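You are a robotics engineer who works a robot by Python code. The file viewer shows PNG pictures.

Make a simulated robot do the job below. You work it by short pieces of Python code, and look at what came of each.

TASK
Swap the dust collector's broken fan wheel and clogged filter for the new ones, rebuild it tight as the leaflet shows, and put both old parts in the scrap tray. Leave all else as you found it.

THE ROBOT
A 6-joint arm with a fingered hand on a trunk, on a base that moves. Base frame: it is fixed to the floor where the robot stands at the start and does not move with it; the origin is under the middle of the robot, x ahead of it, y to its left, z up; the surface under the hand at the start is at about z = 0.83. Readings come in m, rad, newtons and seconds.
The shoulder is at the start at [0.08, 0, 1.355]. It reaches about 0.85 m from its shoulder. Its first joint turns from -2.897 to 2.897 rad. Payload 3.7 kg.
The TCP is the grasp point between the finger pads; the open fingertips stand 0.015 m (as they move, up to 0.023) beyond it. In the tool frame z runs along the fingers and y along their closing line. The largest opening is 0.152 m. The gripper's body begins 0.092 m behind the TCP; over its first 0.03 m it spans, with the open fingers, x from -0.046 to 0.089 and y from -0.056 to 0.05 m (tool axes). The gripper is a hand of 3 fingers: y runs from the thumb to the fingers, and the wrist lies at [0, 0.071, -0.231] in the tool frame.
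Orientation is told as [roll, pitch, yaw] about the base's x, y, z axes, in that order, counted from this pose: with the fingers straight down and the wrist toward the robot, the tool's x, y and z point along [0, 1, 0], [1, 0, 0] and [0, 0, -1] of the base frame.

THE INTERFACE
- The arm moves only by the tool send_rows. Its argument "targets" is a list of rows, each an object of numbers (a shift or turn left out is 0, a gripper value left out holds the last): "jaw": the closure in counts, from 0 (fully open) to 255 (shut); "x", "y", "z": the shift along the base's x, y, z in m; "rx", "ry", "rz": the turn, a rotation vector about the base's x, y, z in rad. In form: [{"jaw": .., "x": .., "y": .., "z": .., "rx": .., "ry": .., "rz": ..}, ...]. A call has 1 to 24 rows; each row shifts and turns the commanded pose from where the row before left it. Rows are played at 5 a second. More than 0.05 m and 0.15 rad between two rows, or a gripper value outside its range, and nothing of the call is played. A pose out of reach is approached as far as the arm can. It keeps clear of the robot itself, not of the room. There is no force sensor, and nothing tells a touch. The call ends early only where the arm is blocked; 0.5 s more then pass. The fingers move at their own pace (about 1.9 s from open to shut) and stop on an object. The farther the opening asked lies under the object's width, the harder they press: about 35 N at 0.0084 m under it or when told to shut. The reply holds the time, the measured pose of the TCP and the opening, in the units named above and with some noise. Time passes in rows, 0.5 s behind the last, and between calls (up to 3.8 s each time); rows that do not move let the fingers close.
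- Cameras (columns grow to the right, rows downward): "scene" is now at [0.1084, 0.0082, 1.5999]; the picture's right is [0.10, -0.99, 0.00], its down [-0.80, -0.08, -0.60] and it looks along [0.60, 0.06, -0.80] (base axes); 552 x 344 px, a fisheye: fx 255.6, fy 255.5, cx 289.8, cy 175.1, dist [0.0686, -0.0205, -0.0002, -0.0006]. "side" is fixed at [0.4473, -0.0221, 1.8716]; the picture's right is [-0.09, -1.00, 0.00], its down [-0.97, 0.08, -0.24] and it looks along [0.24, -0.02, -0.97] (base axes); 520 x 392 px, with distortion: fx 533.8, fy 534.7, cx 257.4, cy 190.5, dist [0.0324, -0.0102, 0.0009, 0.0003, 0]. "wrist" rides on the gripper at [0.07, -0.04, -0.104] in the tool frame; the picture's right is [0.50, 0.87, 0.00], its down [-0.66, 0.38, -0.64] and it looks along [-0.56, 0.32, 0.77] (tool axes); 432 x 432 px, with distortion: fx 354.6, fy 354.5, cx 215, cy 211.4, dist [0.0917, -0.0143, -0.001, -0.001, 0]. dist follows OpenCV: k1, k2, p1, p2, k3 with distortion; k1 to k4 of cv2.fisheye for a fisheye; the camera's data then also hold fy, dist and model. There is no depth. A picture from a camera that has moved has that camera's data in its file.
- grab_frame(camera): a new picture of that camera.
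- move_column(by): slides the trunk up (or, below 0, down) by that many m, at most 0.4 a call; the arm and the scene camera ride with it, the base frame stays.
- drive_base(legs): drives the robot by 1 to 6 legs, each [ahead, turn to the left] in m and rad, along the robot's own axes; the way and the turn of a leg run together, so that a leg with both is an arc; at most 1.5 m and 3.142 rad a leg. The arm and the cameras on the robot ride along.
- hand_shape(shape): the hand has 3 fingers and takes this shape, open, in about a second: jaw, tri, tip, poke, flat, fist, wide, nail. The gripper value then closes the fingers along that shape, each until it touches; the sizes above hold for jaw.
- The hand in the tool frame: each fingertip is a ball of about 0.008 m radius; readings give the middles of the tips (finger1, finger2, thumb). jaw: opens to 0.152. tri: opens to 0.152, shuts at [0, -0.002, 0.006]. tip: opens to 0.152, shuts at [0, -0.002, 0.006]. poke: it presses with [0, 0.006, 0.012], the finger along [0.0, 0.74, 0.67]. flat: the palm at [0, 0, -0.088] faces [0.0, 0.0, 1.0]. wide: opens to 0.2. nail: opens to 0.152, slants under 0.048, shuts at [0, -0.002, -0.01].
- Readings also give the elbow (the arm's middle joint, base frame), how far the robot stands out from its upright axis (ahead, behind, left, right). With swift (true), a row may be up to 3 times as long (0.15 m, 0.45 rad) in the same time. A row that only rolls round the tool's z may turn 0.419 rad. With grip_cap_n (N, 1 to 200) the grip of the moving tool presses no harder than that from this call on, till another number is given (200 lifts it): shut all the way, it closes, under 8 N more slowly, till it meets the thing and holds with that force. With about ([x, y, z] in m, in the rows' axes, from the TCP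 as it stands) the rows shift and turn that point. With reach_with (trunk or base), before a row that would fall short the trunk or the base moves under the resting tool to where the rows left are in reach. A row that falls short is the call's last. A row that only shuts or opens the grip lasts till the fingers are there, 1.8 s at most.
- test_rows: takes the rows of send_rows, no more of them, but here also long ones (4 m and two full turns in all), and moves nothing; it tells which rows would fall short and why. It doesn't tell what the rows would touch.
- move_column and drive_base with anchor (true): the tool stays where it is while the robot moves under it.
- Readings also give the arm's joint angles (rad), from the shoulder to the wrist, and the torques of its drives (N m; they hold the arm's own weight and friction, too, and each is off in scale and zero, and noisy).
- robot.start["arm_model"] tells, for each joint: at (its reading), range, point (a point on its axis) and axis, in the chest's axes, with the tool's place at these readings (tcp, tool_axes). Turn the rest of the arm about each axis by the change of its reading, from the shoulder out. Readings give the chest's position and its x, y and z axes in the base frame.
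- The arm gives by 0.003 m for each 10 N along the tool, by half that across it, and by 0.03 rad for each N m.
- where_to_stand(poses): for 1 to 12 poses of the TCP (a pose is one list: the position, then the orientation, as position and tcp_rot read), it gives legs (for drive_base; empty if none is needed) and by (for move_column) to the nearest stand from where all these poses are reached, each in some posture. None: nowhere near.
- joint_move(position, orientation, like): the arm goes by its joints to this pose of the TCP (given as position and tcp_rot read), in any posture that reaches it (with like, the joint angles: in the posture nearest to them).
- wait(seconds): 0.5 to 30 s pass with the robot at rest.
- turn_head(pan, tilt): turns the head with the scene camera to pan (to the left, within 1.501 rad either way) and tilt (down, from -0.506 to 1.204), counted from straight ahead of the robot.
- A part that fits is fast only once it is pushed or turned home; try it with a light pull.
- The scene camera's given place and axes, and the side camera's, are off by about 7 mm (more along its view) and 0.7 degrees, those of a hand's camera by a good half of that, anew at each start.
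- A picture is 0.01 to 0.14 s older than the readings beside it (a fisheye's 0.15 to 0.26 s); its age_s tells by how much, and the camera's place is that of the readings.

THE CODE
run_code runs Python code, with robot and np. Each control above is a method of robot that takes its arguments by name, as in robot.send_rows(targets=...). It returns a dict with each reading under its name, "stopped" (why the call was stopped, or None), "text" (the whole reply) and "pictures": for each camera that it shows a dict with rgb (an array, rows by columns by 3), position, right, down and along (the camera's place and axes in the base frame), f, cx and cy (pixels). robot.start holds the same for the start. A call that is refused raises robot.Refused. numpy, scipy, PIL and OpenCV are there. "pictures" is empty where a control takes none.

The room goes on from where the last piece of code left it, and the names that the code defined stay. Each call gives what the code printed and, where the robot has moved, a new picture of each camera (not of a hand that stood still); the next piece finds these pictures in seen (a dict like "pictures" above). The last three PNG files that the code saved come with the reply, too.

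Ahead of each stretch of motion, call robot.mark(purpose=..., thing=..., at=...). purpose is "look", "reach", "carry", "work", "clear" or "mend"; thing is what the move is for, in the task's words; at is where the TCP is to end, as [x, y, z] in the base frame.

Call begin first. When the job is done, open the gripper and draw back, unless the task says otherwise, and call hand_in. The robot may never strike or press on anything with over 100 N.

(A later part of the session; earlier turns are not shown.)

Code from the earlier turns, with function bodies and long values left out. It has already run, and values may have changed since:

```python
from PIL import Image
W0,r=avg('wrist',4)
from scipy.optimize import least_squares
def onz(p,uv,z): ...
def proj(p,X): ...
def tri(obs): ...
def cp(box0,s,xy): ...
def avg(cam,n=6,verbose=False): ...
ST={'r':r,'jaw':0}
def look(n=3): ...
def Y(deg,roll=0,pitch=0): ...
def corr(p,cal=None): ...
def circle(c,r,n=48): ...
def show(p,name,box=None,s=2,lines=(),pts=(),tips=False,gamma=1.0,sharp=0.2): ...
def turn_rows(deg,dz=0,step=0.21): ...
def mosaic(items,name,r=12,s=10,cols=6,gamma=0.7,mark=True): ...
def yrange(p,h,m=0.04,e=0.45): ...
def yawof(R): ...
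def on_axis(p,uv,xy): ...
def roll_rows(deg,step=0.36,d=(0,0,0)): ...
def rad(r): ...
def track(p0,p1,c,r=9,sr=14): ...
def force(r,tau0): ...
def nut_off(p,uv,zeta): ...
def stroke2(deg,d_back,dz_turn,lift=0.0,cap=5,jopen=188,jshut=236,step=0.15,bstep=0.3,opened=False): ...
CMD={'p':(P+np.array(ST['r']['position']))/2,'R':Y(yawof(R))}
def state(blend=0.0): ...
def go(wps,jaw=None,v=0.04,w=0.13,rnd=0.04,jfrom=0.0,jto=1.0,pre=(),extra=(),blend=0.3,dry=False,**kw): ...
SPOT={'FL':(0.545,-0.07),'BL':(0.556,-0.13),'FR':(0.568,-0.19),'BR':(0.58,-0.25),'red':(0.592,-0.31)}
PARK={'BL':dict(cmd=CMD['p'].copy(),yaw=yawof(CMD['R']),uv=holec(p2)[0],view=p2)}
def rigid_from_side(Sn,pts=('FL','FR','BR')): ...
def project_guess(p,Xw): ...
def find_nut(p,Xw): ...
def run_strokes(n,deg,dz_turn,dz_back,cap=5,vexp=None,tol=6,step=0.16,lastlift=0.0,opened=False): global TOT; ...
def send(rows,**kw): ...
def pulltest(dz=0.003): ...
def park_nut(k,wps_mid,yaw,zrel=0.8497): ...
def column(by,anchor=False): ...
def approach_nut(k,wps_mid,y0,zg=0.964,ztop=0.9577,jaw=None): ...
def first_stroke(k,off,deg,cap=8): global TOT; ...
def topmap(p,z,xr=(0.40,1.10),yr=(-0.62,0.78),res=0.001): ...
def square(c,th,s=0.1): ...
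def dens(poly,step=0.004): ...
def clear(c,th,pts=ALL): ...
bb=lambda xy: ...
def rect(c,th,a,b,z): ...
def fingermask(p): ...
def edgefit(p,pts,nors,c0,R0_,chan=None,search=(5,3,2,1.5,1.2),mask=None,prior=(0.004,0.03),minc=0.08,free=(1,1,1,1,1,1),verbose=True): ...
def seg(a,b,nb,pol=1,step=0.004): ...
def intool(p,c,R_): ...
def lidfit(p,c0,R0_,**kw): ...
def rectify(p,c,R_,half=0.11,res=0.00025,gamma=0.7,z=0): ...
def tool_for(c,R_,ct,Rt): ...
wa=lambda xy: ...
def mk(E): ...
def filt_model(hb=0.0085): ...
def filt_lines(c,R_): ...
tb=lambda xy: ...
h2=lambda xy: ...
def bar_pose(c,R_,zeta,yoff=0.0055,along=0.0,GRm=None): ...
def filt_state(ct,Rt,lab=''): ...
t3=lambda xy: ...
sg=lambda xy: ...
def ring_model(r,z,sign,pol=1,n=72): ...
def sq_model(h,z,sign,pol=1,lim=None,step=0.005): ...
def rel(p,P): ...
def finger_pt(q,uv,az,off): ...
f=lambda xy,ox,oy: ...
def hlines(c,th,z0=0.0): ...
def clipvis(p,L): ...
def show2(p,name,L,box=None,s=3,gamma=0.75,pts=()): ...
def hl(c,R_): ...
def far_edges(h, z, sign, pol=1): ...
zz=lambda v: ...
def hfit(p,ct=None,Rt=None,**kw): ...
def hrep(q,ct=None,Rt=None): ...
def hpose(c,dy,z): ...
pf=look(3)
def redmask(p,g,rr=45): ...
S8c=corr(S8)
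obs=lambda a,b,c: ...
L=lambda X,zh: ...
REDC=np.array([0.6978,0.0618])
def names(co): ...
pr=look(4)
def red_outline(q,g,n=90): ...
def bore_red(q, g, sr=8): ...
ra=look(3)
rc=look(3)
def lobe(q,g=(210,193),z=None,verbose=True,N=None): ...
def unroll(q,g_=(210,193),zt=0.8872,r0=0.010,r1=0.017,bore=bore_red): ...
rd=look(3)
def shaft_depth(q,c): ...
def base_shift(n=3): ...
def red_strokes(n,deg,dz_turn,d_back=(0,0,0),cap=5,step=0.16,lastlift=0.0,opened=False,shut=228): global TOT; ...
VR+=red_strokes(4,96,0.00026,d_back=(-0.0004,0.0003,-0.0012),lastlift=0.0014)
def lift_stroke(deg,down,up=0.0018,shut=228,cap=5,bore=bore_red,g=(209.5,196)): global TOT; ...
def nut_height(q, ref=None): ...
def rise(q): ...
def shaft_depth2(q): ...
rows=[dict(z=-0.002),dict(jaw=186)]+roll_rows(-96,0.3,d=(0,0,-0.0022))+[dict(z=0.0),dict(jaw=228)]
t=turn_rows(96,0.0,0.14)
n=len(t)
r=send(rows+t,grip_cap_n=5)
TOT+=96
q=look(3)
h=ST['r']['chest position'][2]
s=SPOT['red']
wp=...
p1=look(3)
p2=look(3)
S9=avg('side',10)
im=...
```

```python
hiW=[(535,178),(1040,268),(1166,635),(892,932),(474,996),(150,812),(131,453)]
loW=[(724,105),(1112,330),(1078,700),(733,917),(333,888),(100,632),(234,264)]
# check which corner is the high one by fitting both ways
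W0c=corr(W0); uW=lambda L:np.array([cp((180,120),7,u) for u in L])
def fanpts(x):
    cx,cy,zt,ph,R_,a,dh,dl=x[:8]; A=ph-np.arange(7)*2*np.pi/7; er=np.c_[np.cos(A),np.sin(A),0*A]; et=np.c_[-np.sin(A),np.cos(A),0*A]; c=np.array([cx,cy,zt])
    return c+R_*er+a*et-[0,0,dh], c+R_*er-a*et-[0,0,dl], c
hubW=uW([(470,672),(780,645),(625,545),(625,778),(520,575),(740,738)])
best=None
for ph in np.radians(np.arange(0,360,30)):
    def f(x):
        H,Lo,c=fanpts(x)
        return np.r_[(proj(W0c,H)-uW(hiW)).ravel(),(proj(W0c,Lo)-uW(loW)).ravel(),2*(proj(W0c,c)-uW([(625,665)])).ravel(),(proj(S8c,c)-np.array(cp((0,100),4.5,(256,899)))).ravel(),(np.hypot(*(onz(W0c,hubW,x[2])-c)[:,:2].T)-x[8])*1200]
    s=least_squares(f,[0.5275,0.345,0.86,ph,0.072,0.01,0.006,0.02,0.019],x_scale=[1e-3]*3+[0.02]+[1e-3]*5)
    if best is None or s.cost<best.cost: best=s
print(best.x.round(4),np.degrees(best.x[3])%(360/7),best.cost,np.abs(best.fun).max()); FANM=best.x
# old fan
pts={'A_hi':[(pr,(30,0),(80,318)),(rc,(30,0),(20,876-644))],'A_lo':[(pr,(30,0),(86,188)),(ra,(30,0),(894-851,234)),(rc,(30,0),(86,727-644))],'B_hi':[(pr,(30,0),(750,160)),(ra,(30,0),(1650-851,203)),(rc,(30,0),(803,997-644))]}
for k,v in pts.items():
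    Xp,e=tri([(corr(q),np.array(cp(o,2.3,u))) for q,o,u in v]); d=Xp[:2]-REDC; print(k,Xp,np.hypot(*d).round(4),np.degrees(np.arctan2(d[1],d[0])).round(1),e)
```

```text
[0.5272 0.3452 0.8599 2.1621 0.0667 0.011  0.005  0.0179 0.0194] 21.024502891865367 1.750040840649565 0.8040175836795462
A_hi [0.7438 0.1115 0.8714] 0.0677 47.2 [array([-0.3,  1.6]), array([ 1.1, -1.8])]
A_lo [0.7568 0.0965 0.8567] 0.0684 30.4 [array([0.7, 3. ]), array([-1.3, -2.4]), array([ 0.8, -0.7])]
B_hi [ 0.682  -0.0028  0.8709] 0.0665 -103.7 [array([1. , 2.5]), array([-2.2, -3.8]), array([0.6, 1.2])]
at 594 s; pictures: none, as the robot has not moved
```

```python
S9c=corr(S9)
def ball_z(az,ph,rho=0.0265,rb=0.008):
    best=-1
    for k in range(7):
        d=np.radians(az-ph-k*360/7); 
        if np.cos(d)<0.3: continue
        t=rho*np.sin(d); s=np.linspace(-0.011,0.011,89); zs=-0.005-(0.011-s)/0.022*0.0129; m=np.abs(s-t)<rb
        if m.any(): best=max(best,(zs[m]+np.sqrt(rb**2-(s[m]-t)**2)).max())
    return best
def best_yaws(ph,lo,hi):
    ys=np.arange(lo,hi,0.5); z=np.array([[ball_z(y+o,ph) for o in (60,-60,180)] for y in ys]); m=z.max(1)
    return [(float(ys[i]),(z[i]*1000).round(1).tolist()) for i in range(1,len(ys)-1) if m[i]<m[i-1] and m[i]<=m[i+1]]
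hi=[(228,346),(441,337),(458,493),(359,563),(201,459)]; lo=[(263,324),(467,381),(474,449),(399,547),(200,425)]
for nm,L_,z_,o in (('hi',hi,0.8712,-9.4),('lo',lo,0.858,9.4)):
    P_=onz(S9c,[cp((120,90),4,u) for u in L_],z_)[:,:2]-REDC; print(nm,np.hypot(*P_.T).round(4),((np.degrees(np.arctan2(P_[:,1],P_[:,0]))+o)%(360/7)).round(1))
for u in [(872,186),(961,442),(1190,70),(1303,375),(1090,255)]: print(u,onz(S9c,cp((120,90),4,u),0.8486 if u[0]<1000 else 0.835))
DROP=(0.752,-0.315)
for hh in (1.427,1.39,1.36,1.33): print(hh,[yrange((*DROP,z),hh) for z in (0.87,0.90,0.93,0.96)],yrange((0.5272,0.3452,0.871),hh),yrange((0.5272,0.3452,0.95),hh))
```

```text
hi [0.0658 0.0663 0.0685 0.069  0.0662] [39.4 39.1 20.  22.1 39.3]
lo [0.0661 0.0672 0.067  0.0654 0.0675] [39.9 38.7  9.1  6.7 40.7]
(872, 186) [ 0.8027 -0.2142  0.8486]
(961, 442) [ 0.6672 -0.2412  0.8486]
(1190, 70) [ 0.8556 -0.3879  0.835 ]
(1303, 375) [ 0.6892 -0.4177  0.835 ]
(1090, 255) [ 0.7608 -0.3219  0.835 ]
1.427 [None, None, None, (-208, -182, 26)] (-124, -13, 111) (-122, -41, 81)
1.39 [None, (-209, -200, 9), (-208, -178, 30), (-207, -166, 41)] (-123, -28, 95) (-121, -51, 70)
1.36 [(-209, -200, 9), (-208, -178, 30), (-207, -166, 41), (-207, -157, 50)] (-123, -37, 86) (-120, -59, 61)
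1.33 [(-208, -178, 30), (-207, -166, 41), (-207, -157, 50), (-206, -150, 56)] (-122, -46, 76) (-119, -68, 51)
at 594 s; pictures: none, as the robot has not moved
```

```python
print(best_yaws(39.4,-165,-110))
YF=-141.8; s=SPOT['red']; SH=np.array([0.6975,0.0612])
robot.mark(purpose='reach',thing='broken fan wheel',at=[0.6975,0.0612,0.8872])
wp=[((s[0],s[1],0.90),Y(-131)),((s[0]+0.012,s[1]+0.005,0.942),Y(-133)),((SH[0]-0.015,SH[1]-0.007,0.942),Y(-141)),((SH[0],SH[1],0.925),Y(YF)),((SH[0],SH[1],0.897),Y(YF))]
go(wp,v=0.036,rnd=0.016,jaw=170,jfrom=0.3,jto=0.8,blend=0.3)
fa=look(4); print(rad(ST['r']))
def fanlines(c,ph,R_=np.eye(3),short=()):
    L=[circle((0,0,0),0.0194),circle((0,0,0),0.0043)]
    for k in range(7):
        a=np.radians(ph+k*360/7); er=np.array([np.cos(a),np.sin(a),0]); et=np.array([-np.sin(a),np.cos(a),0])
        q_=[0.016*er+0.011*et-[0,0,0.005],0.0667*er+0.011*et-[0,0,0.005],0.0667*er-0.011*et-[0,0,0.0179],0.016*er-0.011*et-[0,0,0.0179]]
        L.append(np.vstack([np.linspace(q_[i],q_[i+1],8) for i in range(3)]))
    return [np.array(c)+l@R_.T for l in L]
show2(fa,'a.png',fanlines((0.6978,0.0618,0.8762),39.4)+[circle((0.6978,0.0618,0.8837),0.0033)],box=(30,0,400,300),s=3.5,gamma=0.6);
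```

```text
[(-158.5, [2.2, -2.4, 2.1]), (-141.5, [2.2, 2.2, -2.4]), (-124.5, [-2.5, 2.2, 2.1])]
t 596.6 cmd [0.6975 0.0612 0.897 ] yaw -141.8 err mm [-0.6 -0.2 -1.4] deg [-0.08  0.12  0.27] gap 0.0504 h 1.4272 q [0.316, 0.272, 0.0, 1.503, 0.469, -1.255, 2.379]
(array([0.0337, 0.033 , 0.0338]), array([0.0062, 0.0069, 0.0061]))
at 597 s; pictures: scene, wrist, side, a.png
```

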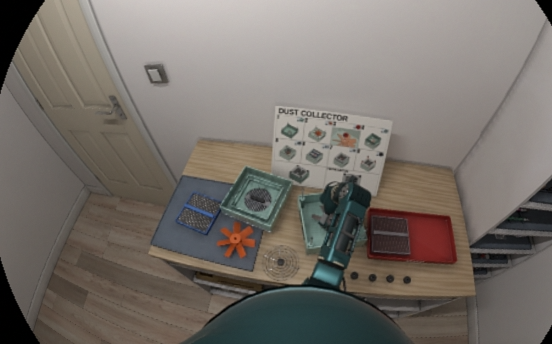

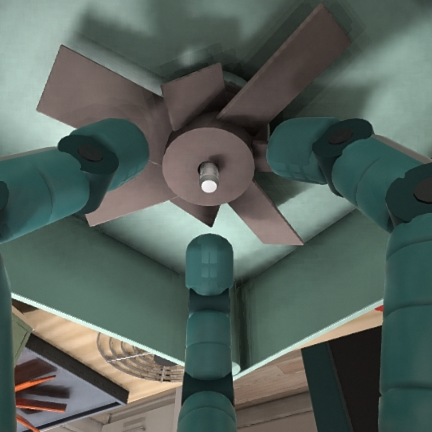

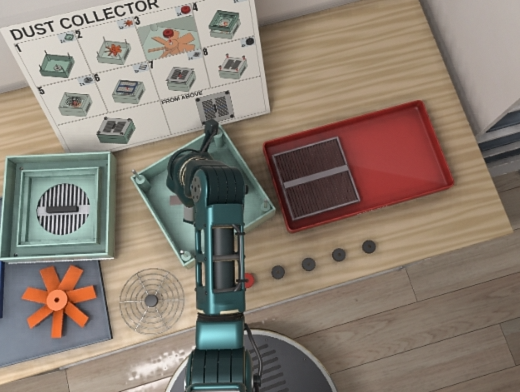

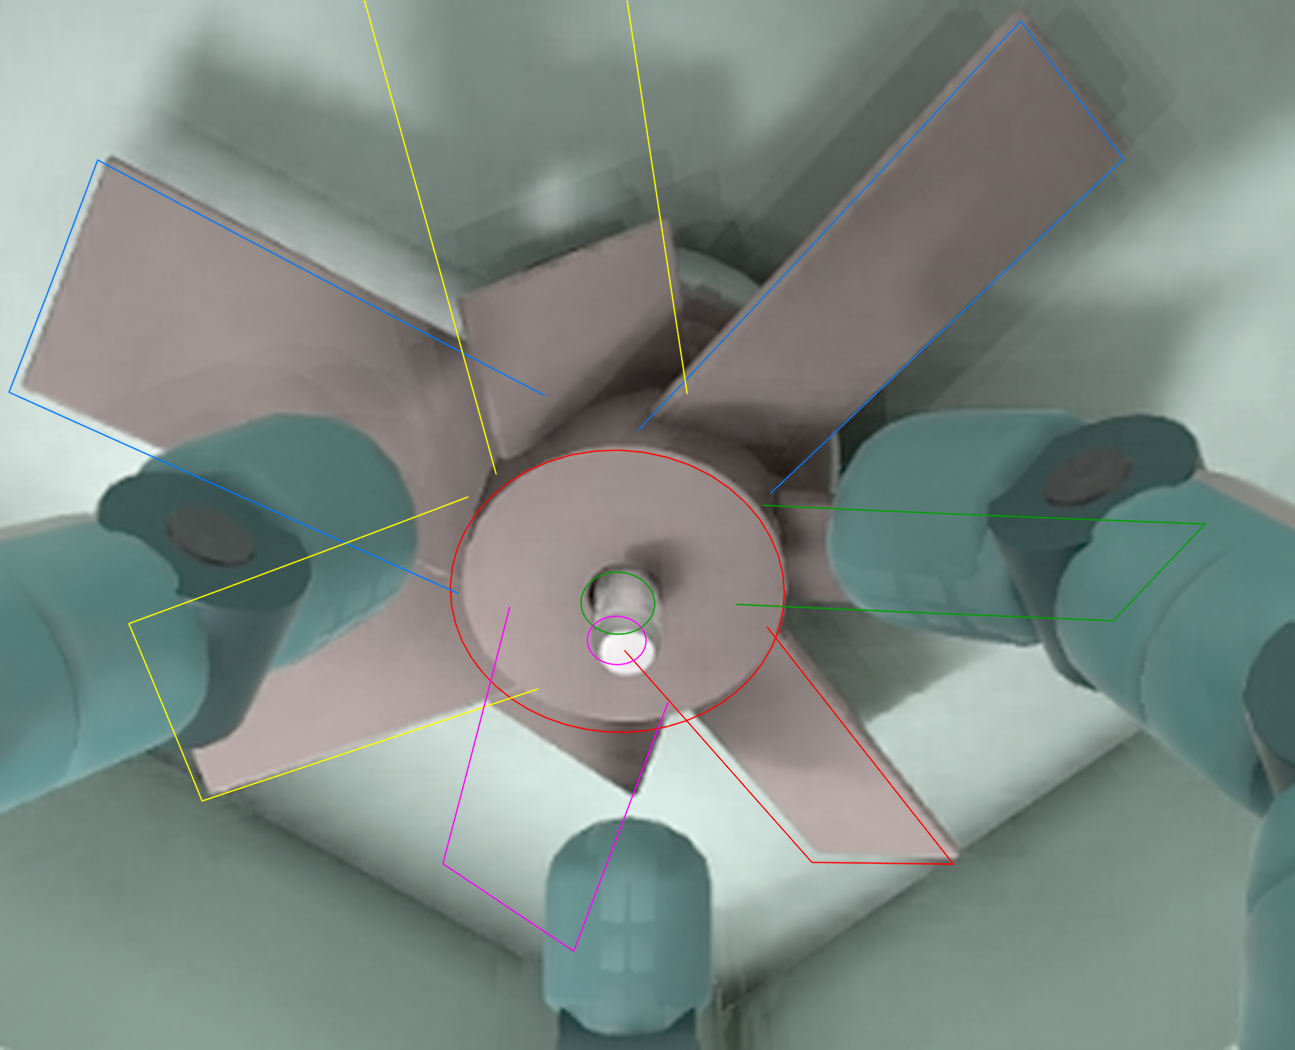

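```python
print(on_axis(fa,(208.3,170.3),fa['P'])-fa['P'],on_axis(fa,(209.1,186.3),fa['P'])-fa['P'],fa['P'])
tau0=np.array(ST['r']['joint torques'])
r=send([dict(z=-0.003,jaw=174),dict(z=-0.004,jaw=178),dict(z=-0.002),dict(z=-0.001)],grip_cap_n=8); state(); fb=look(3); print(rad(r),force(r,tau0)[0])
r=send([dict(jaw=214)]); state(); fc=look(3); print(rad(r),force(r,tau0)[0])
mosaic([('',fb,(209,180)),('',fc,(209,180))],'a.png',r=85,s=4,cols=2,gamma=0.6,mark=False)
```

```text
[ 0.0002  0.0005 -0.0219] [ 0.      0.0001 -0.0106] [0.6967 0.0607 0.8959]
t 597.7 cmd [0.6973 0.0612 0.8866] yaw -141.7 err mm [-0.1 -0.1  0.8] deg [0.04 0.05 0.15] gap 0.0445 h 1.4272 q [0.314, 0.271, 0.0, 1.475, 0.475, -1.227, 2.365]
(array([0.0299, 0.0309, 0.0314]), array([0.0065, 0.0062, 0.0062])) [ 0.4165  0.1514 -2.1311]
t 599.1 cmd [0.6973 0.0612 0.8866] yaw -141.7 err mm [-1.3  0.2  1. ] deg [ 0.06 -0.01  0.15] gap 0.0311 h 1.4266 q [0.314, 0.269, 0.0, 1.478, 0.475, -1.229, 2.365]
(array([0.0211, 0.0203, 0.0184]), array([0.0042, 0.0044, 0.0042])) [-0.2449  0.9053 -1.7289]
at 599 s; pictures: scene, wrist, side, a.png
```

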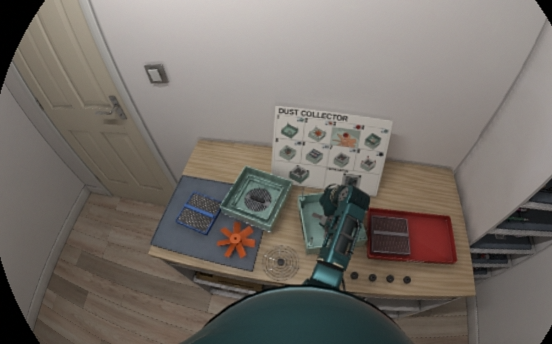

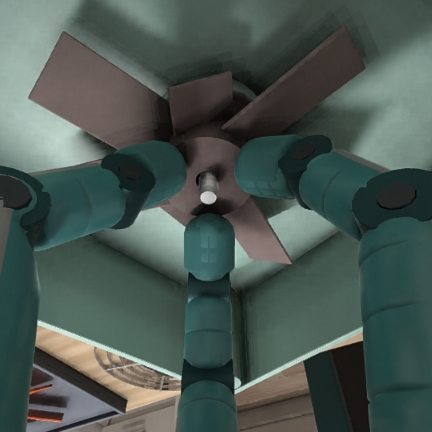

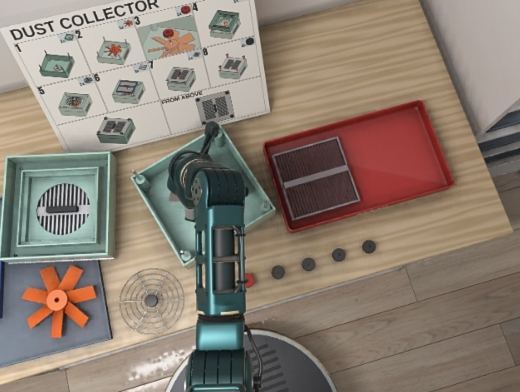

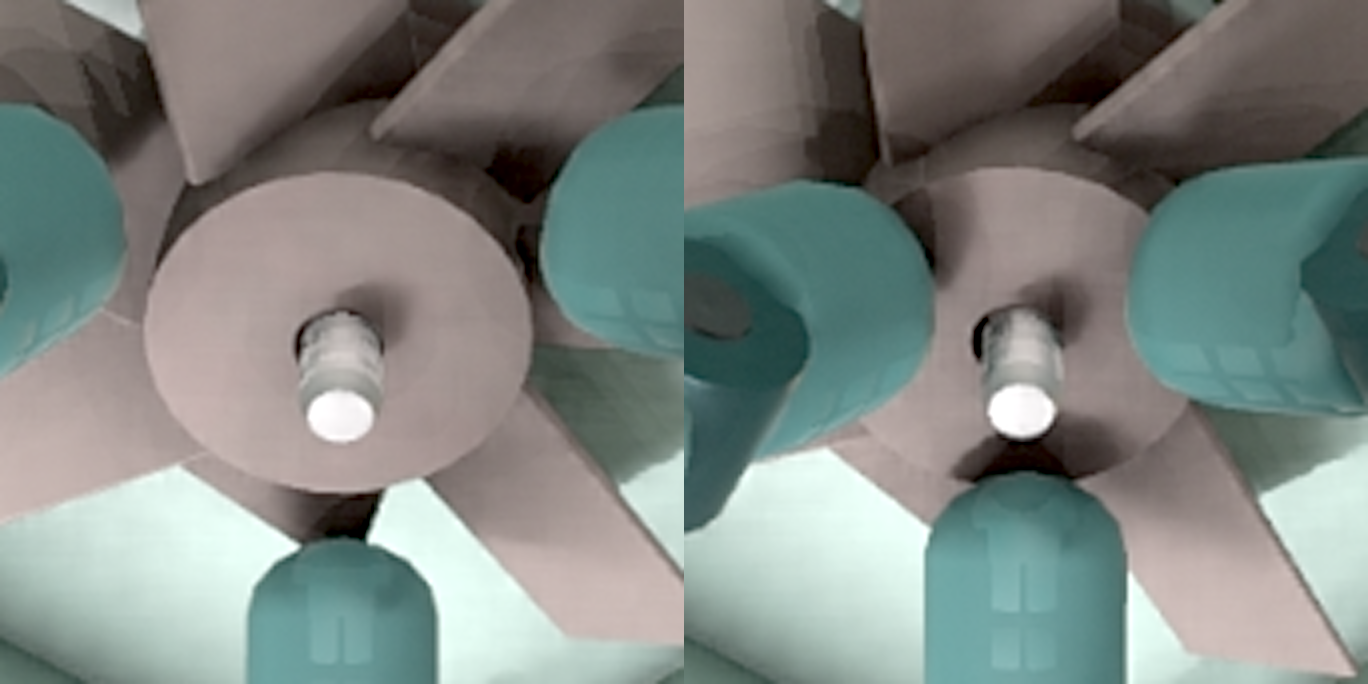

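```python
robot.mark(purpose='mend',thing='broken fan wheel: grip the hub lower',at=[0.6973,0.0612,0.883])
def phase_from(q,uv,zhi,c):
    P_=onz(corr(q),np.array(uv,float).reshape(-1,2),zhi).reshape(-1,3)[:,:2]-c; return ((np.degrees(np.arctan2(P_[:,1],P_[:,0]))-9.4)%(360/7)).round(1),np.hypot(*P_.T).round(4)
print(phase_from(fc,[(28,97),(347,26),(292,264)],0.8695,fc['P'][:2]),phase_from(fa,[(36.6,110),(322,3),(304,245)],0.8695,fa['P'][:2]))
```

```text
(array([32.2, 33.7, 32. ]), array([0.0691, 0.0679, 0.0673])) (array([39.1, 40.5, 39.3]), array([0.0683, 0.0679, 0.0677]))
at 599 s; pictures: none, as the robot has not moved
```

```python
print(best_yaws(32.6,-165,-125))
r=send([dict(jaw=180),dict(rz=-0.058,z=-0.0008),dict(rz=-0.058,z=-0.0016),dict(z=-0.0012),dict(z=-0.0006)],grip_cap_n=8); state(); fb=look(3); print(rad(r),force(r,tau0)[0])
show2(fb,'a.png',[],box=(100,70,320,290),s=5,gamma=0.6);
```

```text
[(-148.5, [2.2, 2.1, -2.5]), (-131.0, [-2.4, 2.1, 2.2])]
t 601.2 cmd [0.6973 0.0612 0.8824] yaw -148.4 err mm [ 0.  -0.1  3.2] deg [0.23 0.12 0.14] gap 0.046 h 1.4266 q [0.298, 0.257, 0.0, 1.487, 0.408, -1.171, 2.492]
(array([0.0306, 0.0299, 0.0314]), array([0.0054, 0.006 , 0.0064])) [ 1.416   1.2075 -6.3916]
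at 601 s; pictures: scene, wrist, side, a.png
```

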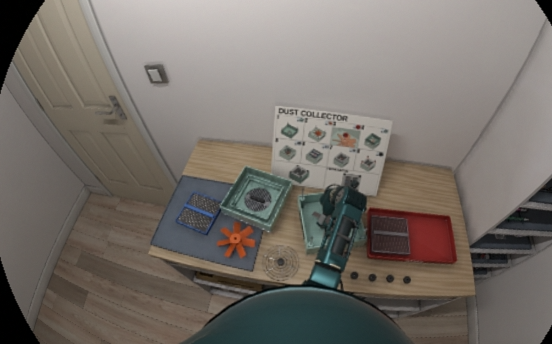

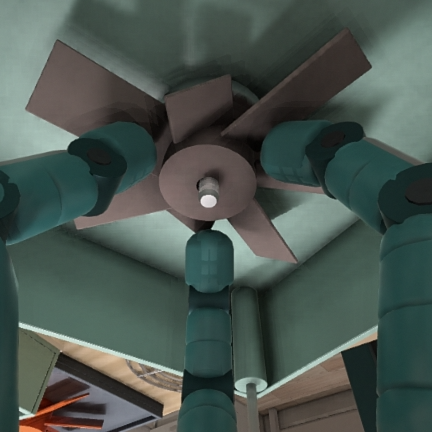

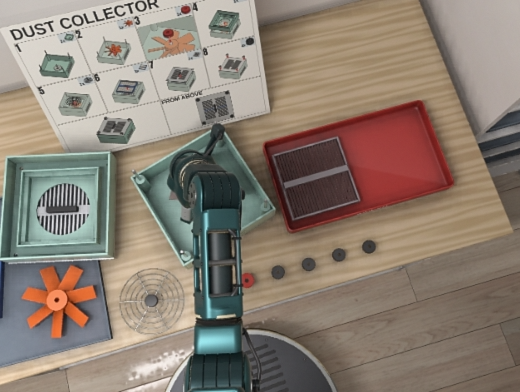

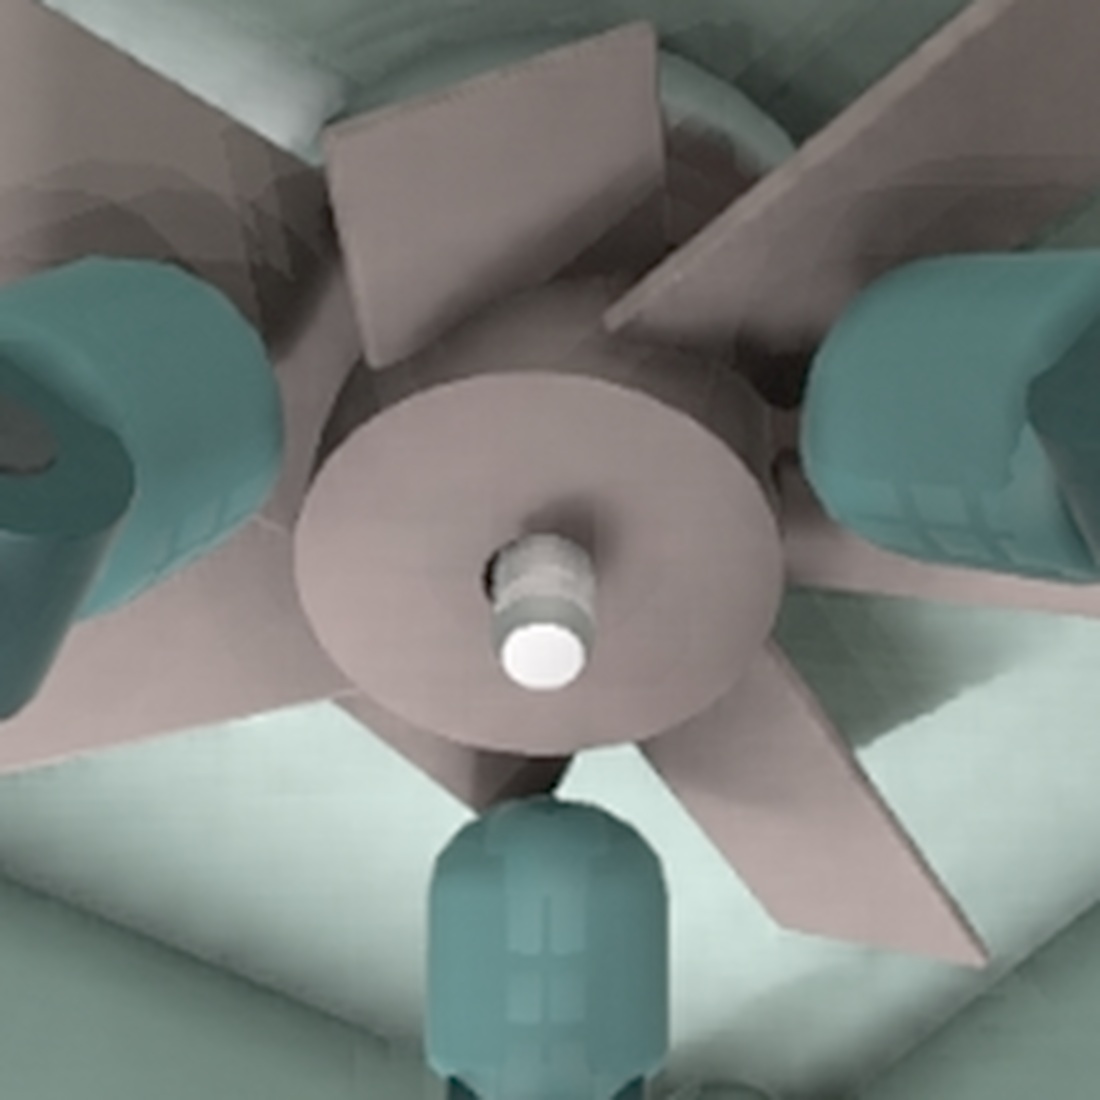

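```python
r=send([dict(z=0.0012,jaw=186),dict(jaw=201)],grip_cap_n=8); state(); fc=look(3); print(rad(r),force(r,tau0)[0])
show2(fc,'a.png',[],box=(100,70,320,290),s=5,gamma=0.6);
```

```text
t 602.0 cmd [0.6973 0.0612 0.8836] yaw -148.4 err mm [0.4 0.3 0.9] deg [0.12 0.1  0.3 ] gap 0.0411 h 1.4266 q [0.298, 0.255, 0.0, 1.485, 0.408, -1.169, 2.489]
(array([0.0243, 0.0218, 0.0256]), array([0.0037, 0.0032, 0.0047])) [ 0.2318  0.5693 -2.3277]
at 602 s; pictures: scene, wrist, side, a.png
```

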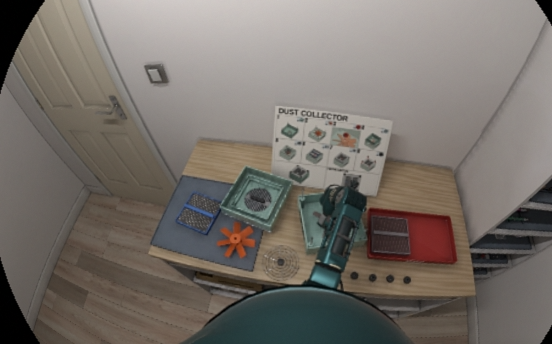

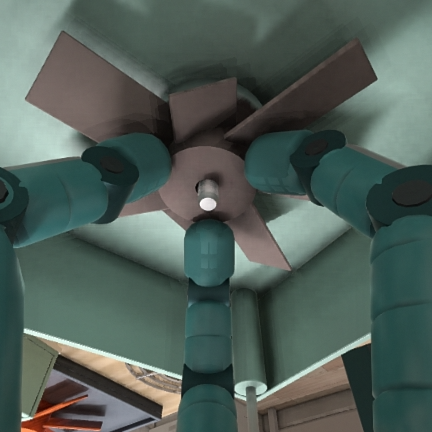

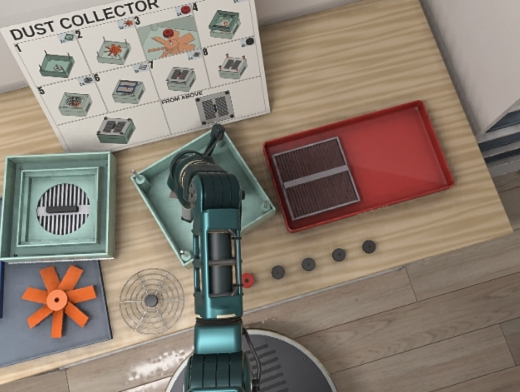

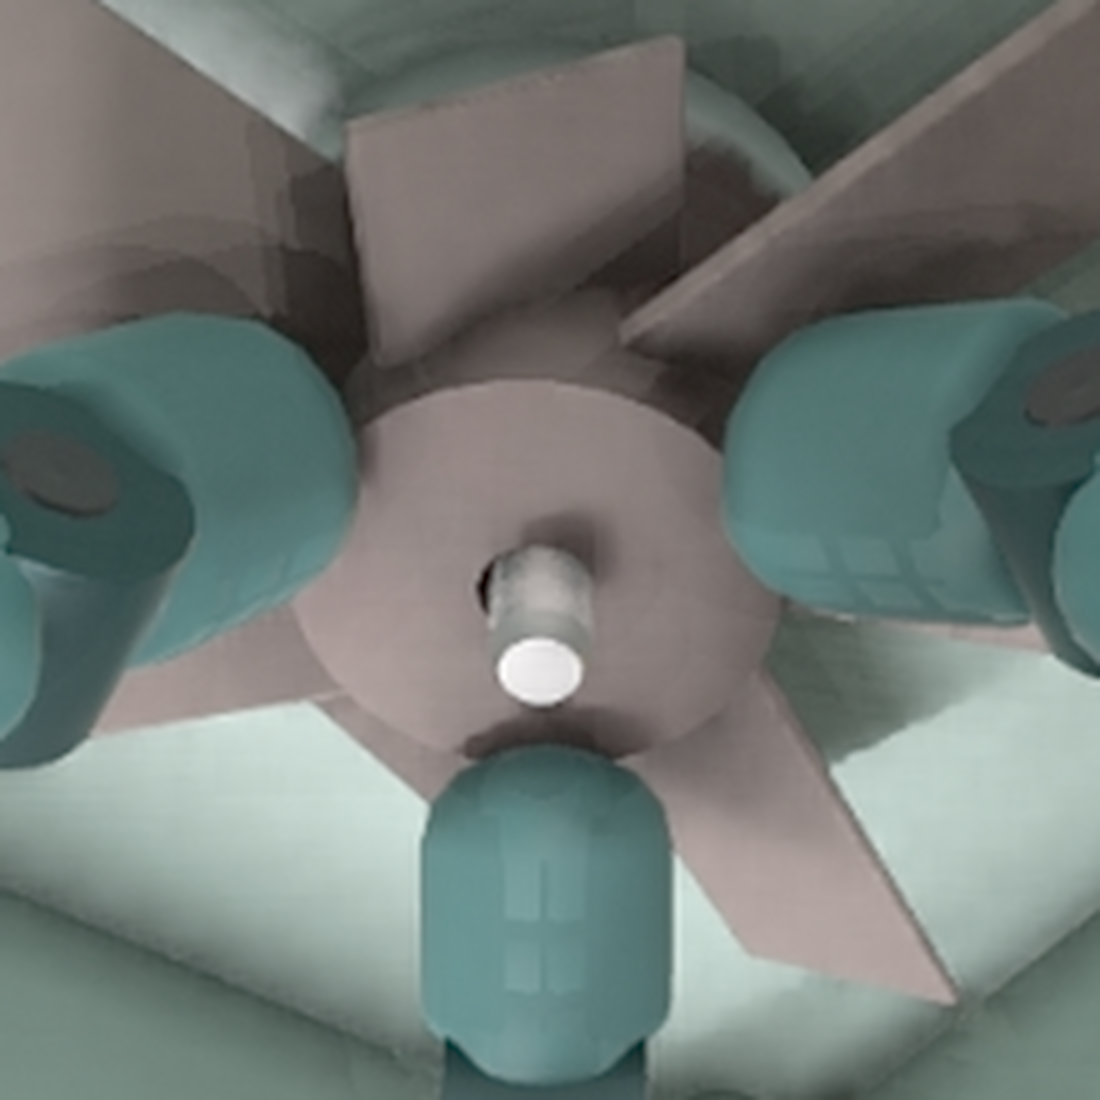

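```python
robot.mark(purpose='carry',thing='broken fan wheel, to the scrap tray',at=[0.752,-0.308,0.87])
r=send([dict(z=0.001),dict(z=0.0015),dict(z=0.002),dict(z=0.002),dict(z=0.0015)]); state(); fd=look(3); print(rad(r),force(r,tau0)[0])
show2(fd,'a.png',[],box=(100,70,320,290),s=5,gamma=0.6);
```

```text
t 603.5 cmd [0.6973 0.0612 0.8916] yaw -148.4 err mm [0.7 0.6 1. ] deg [0.14 0.05 0.29] gap 0.0295 h 1.4266 q [0.297, 0.257, 0.0, 1.515, 0.403, -1.196, 2.503]
(array([0.0216, 0.0227, 0.023 ]), array([0.0063, 0.0054, 0.0065])) [-0.4275  0.3356 -0.4153]
at 603 s; pictures: scene, wrist, side, a.png
```

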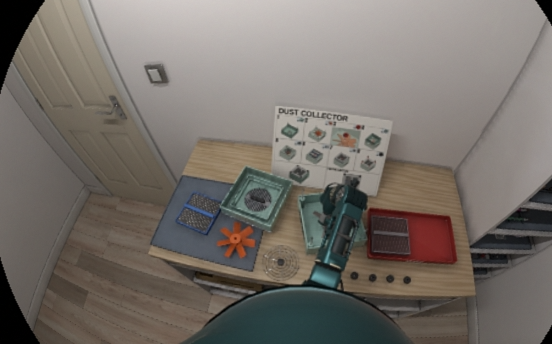

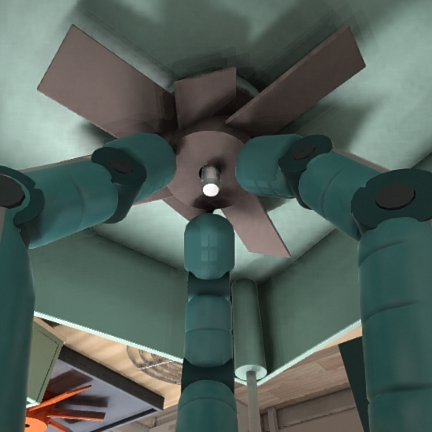

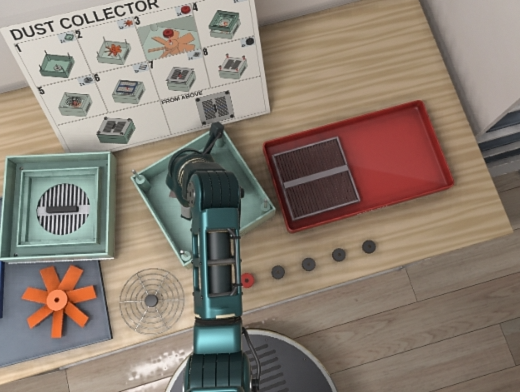

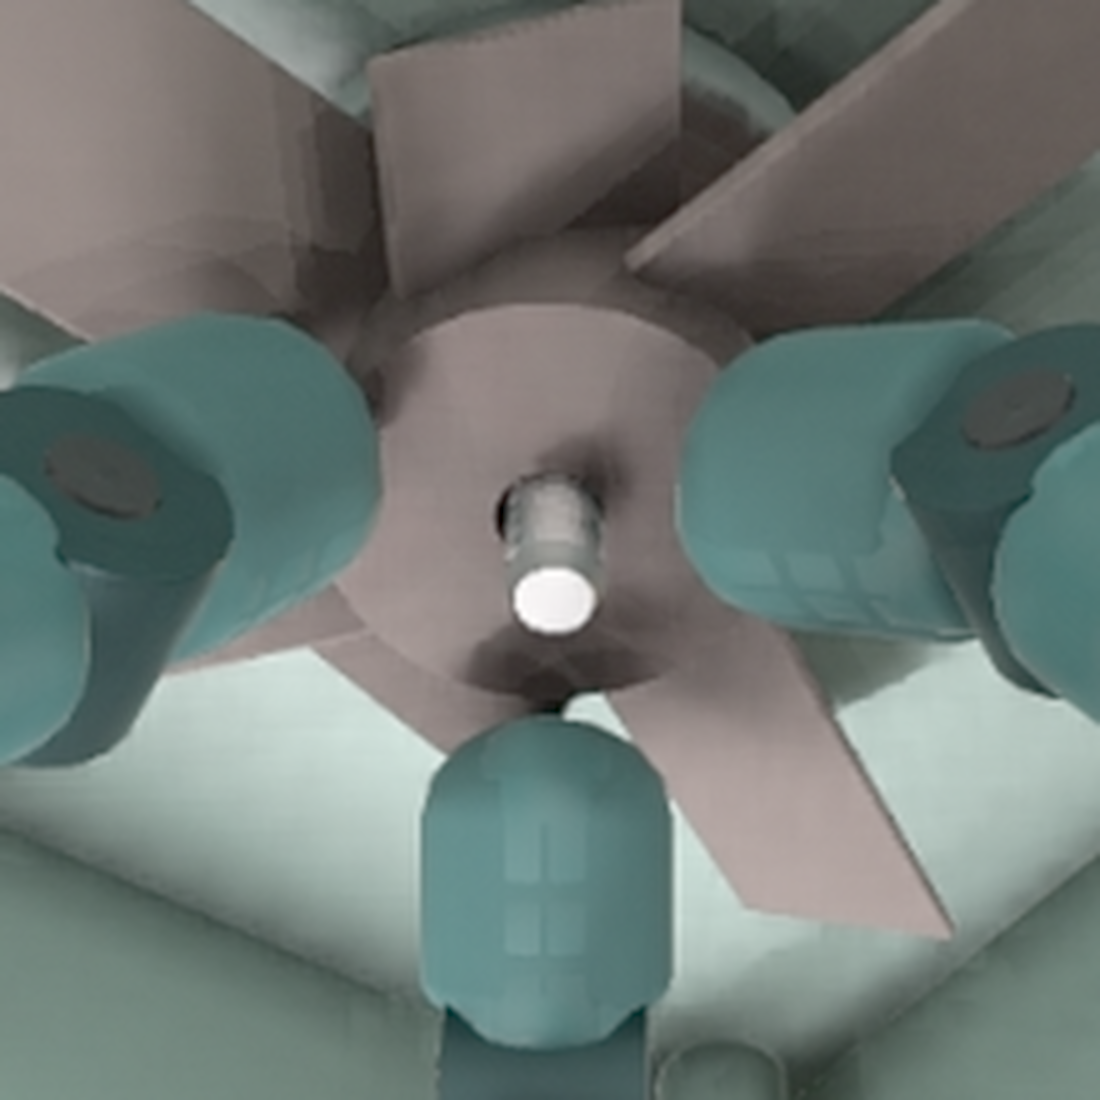

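```python
robot.mark(purpose='mend',thing='broken fan wheel: change to the nail pinch',at=[0.6973,0.0612,0.906])
r=send([dict(z=0.005),dict(z=0.007),dict(z=0.003)])
r=robot.hand_shape(shape='nail'); ST['r']=r; ST['jaw']=0; print(r['text'])
r=send([dict(jaw=176)]); state(); print(rad(r),r['finger_gap']); na=look(4)
show(na,'a.png',s=3,gamma=0.6,tips=True)
```

```text
t: 605.5
position: [0.6967, 0.061, 0.9076]
tcp_rot: [-0.003, 0.0, -2.585]
finger_gap: 0.1402
shape: nail
fingertips: [[0.0681, 0.0394, 0.0079], [-0.0702, 0.0406, 0.007], [0.0, -0.083, 0.0071]]
joint angles: [0.298, 0.258, 0.0, 1.567, 0.396, -1.248, 2.524]
joint torques: [-0.23, 8.72, -0.26, 4.44, 0.34, 0.62, -0.04]
elbow: [0.3749, 0.0378, 1.1053]
trunk travel left (down, up): [-0.788, 0.052]
robot x, y, heading: [0.178, 0.0188, 0.253]
stands out: [0.604, 0.268, 0.304, 0.304]
chest position: [0.1765, 0.0227, 1.4279]
chest axes: [[0.9685, 0.2489, 0.0], [-0.2489, 0.9685, 0.0], [0.0, 0.0, 1.0]]
head pan, tilt: [0.101, 0.929]
t 608.3 cmd [0.6973 0.0612 0.9066] yaw -148.4 err mm [-0.4  0.6  0.6] deg [0.14 0.03 0.21] gap 0.0472 h 1.4279 q [0.298, 0.258, 0.0, 1.567, 0.396, -1.248, 2.524]
(array([0.0302, 0.0302, 0.0315]), array([-0.0106, -0.0099, -0.0086])) 0.0472
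at 608 s; pictures: scene, wrist, side, a.png
```

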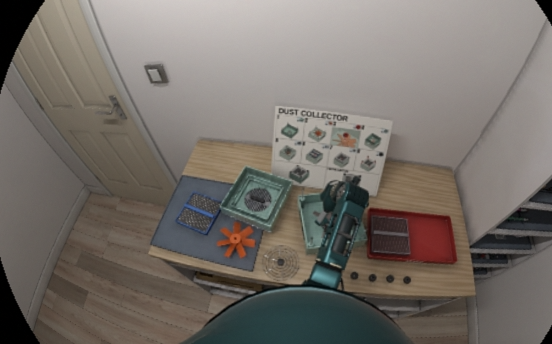

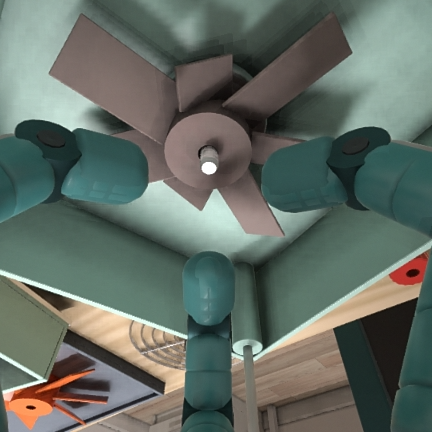

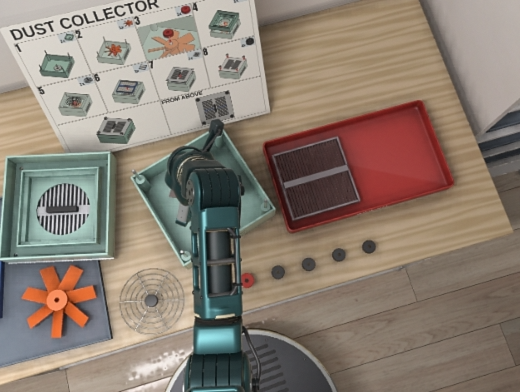

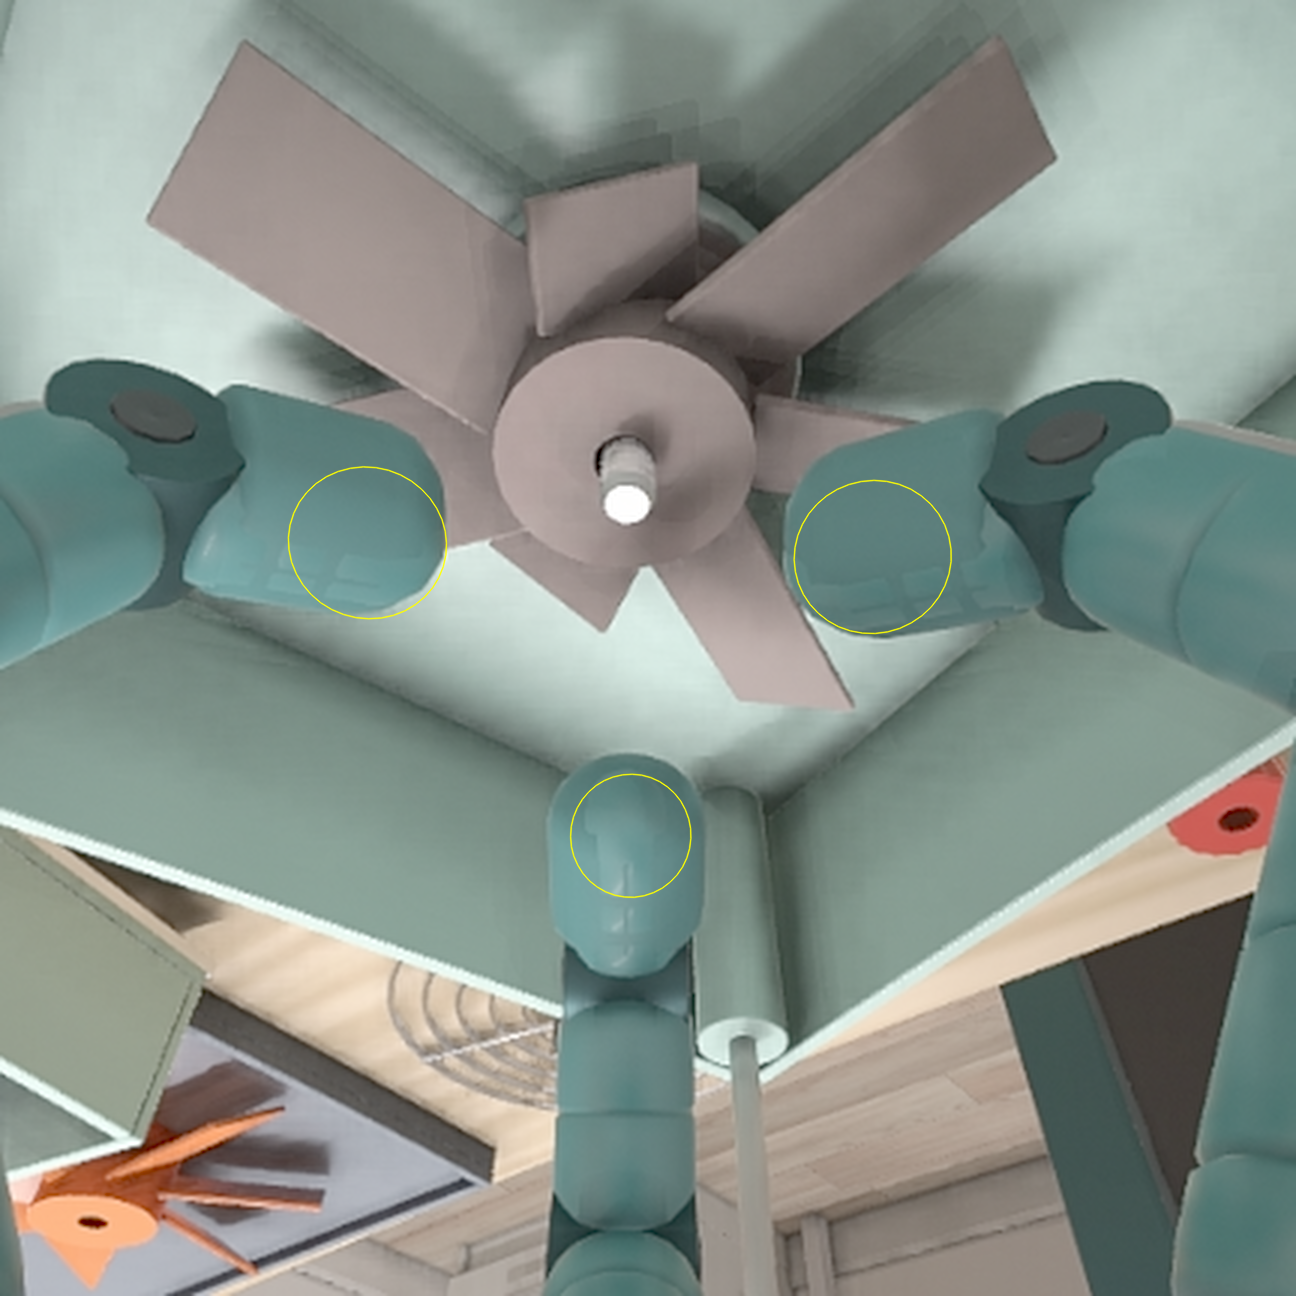

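```python
robot.mark(purpose='reach',thing='broken fan wheel',at=[0.6973,0.0612,0.871])
go([((0.6973,0.0612,0.876),Y(-148.4))],v=0.014,blend=0); tauN=np.array(ST['r']['joint torques']); nb=look(2)
r=send([dict(z=-0.002),dict(z=-0.0015),dict(z=-0.001)]); state(); print(rad(r),force(r,tauN)[0]); nc=look(3)
mosaic([('',nb,(209,200)),('',nc,(209,200))],'a.png',r=95,s=4,cols=2,gamma=0.6,mark=False)
```

```text
t 609.4 cmd [0.6973 0.0612 0.876 ] yaw -148.4 err mm [-0.2  0.8  0.5] deg [0.1  0.19 0.31] gap 0.0475 h 1.4279 q [0.298, 0.253, 0.0, 1.457, 0.414, -1.143, 2.475]
t 610.2 cmd [0.6973 0.0612 0.8715] yaw -148.4 err mm [0.8 0.8 1.4] deg [0.14 0.07 0.31] gap 0.0475 h 1.4279 q [0.298, 0.255, 0.0, 1.44, 0.417, -1.127, 2.468]
(array([0.0313, 0.0323, 0.0304]), array([-0.0089, -0.0103, -0.0107])) [-0.0836  0.2406 -0.3791]
at 610 s; pictures: scene, wrist, side, a.png
```

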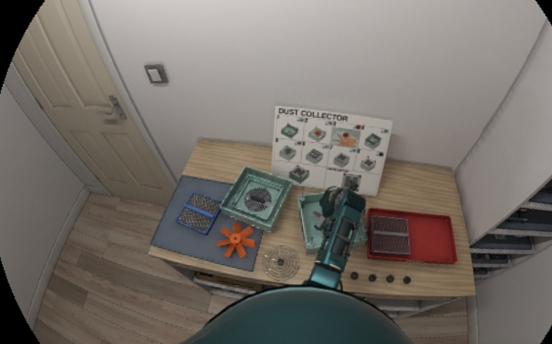

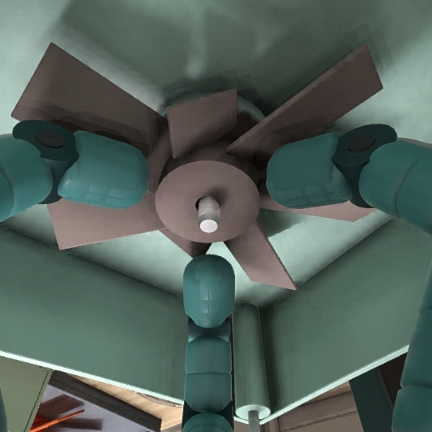

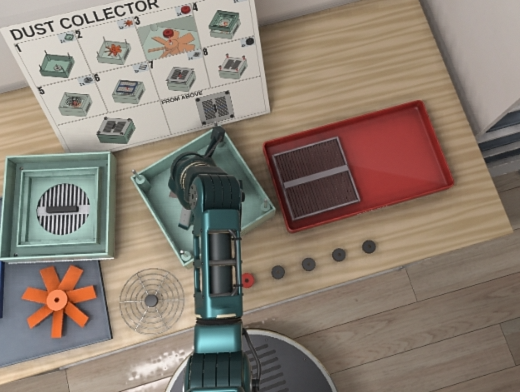

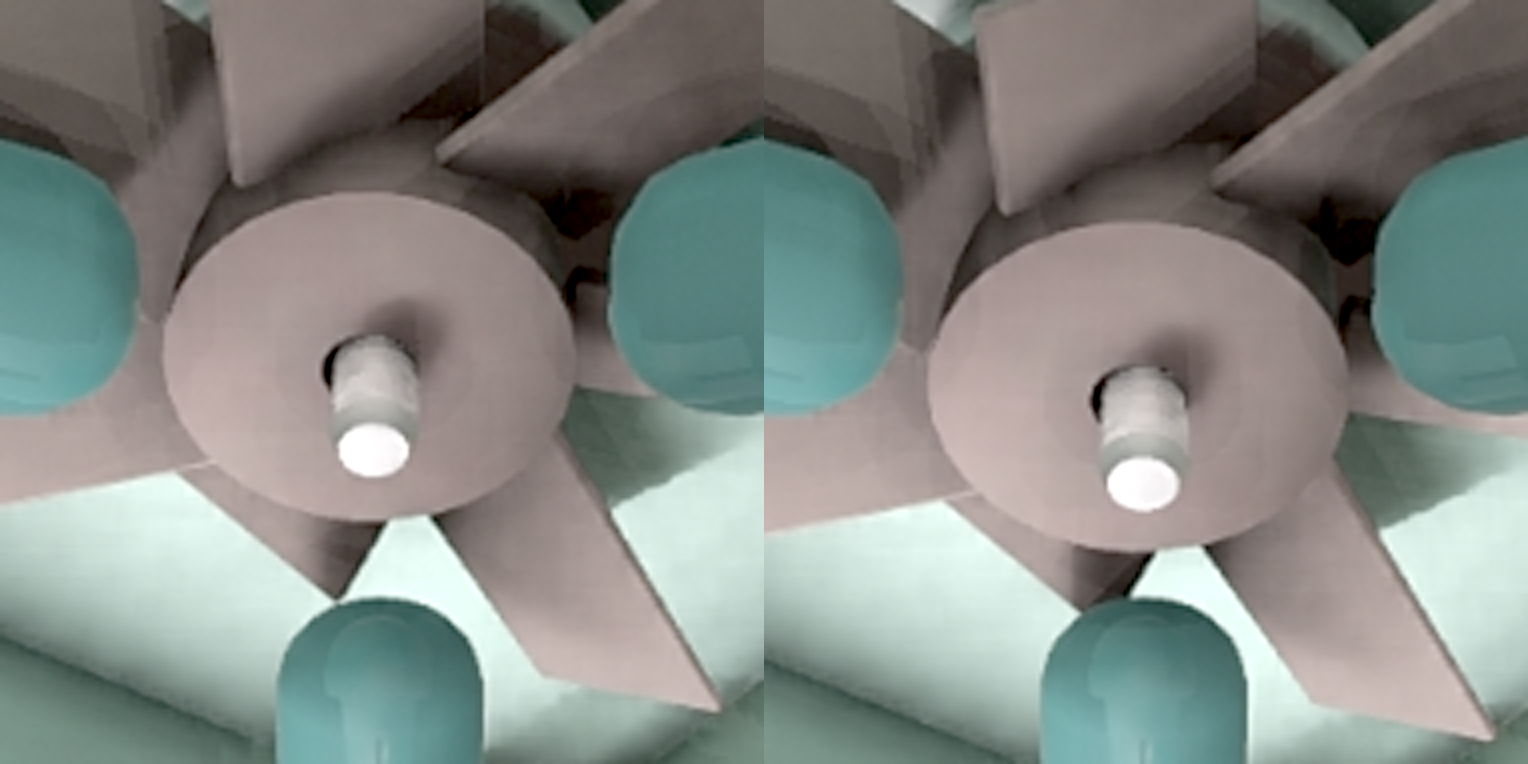

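```python
r=send([dict(z=-0.0015),dict(z=-0.0012),dict(z=-0.0008)]); state(); print(rad(r),force(r,tauN)[0]); nd=look(3)
print(track(nc,nd,(208,222),r=8,sr=12),track(nb,nc,(208,214),r=8,sr=12))
mosaic([('',nc,(209,200)),('',nd,(209,200))],'a.png',r=95,s=4,cols=2,gamma=0.6,mark=False)
```

```text
t 611.1 cmd [0.6973 0.0612 0.868 ] yaw -148.4 err mm [0.7 0.3 1.5] deg [0.13 0.12 0.3 ] gap 0.0472 h 1.4279 q [0.298, 0.257, 0.0, 1.426, 0.419, -1.115, 2.463]
(array([0.0313, 0.0323, 0.0304]), array([-0.0089, -0.0103, -0.0107])) [-0.0505 -0.1212 -1.4875]
(array([208.3513, 228.0982]), np.float32(0.9492258)) (array([209.4441, 222.3336]), np.float32(0.8944304))
at 611 s; pictures: scene, wrist, side, a.png
```

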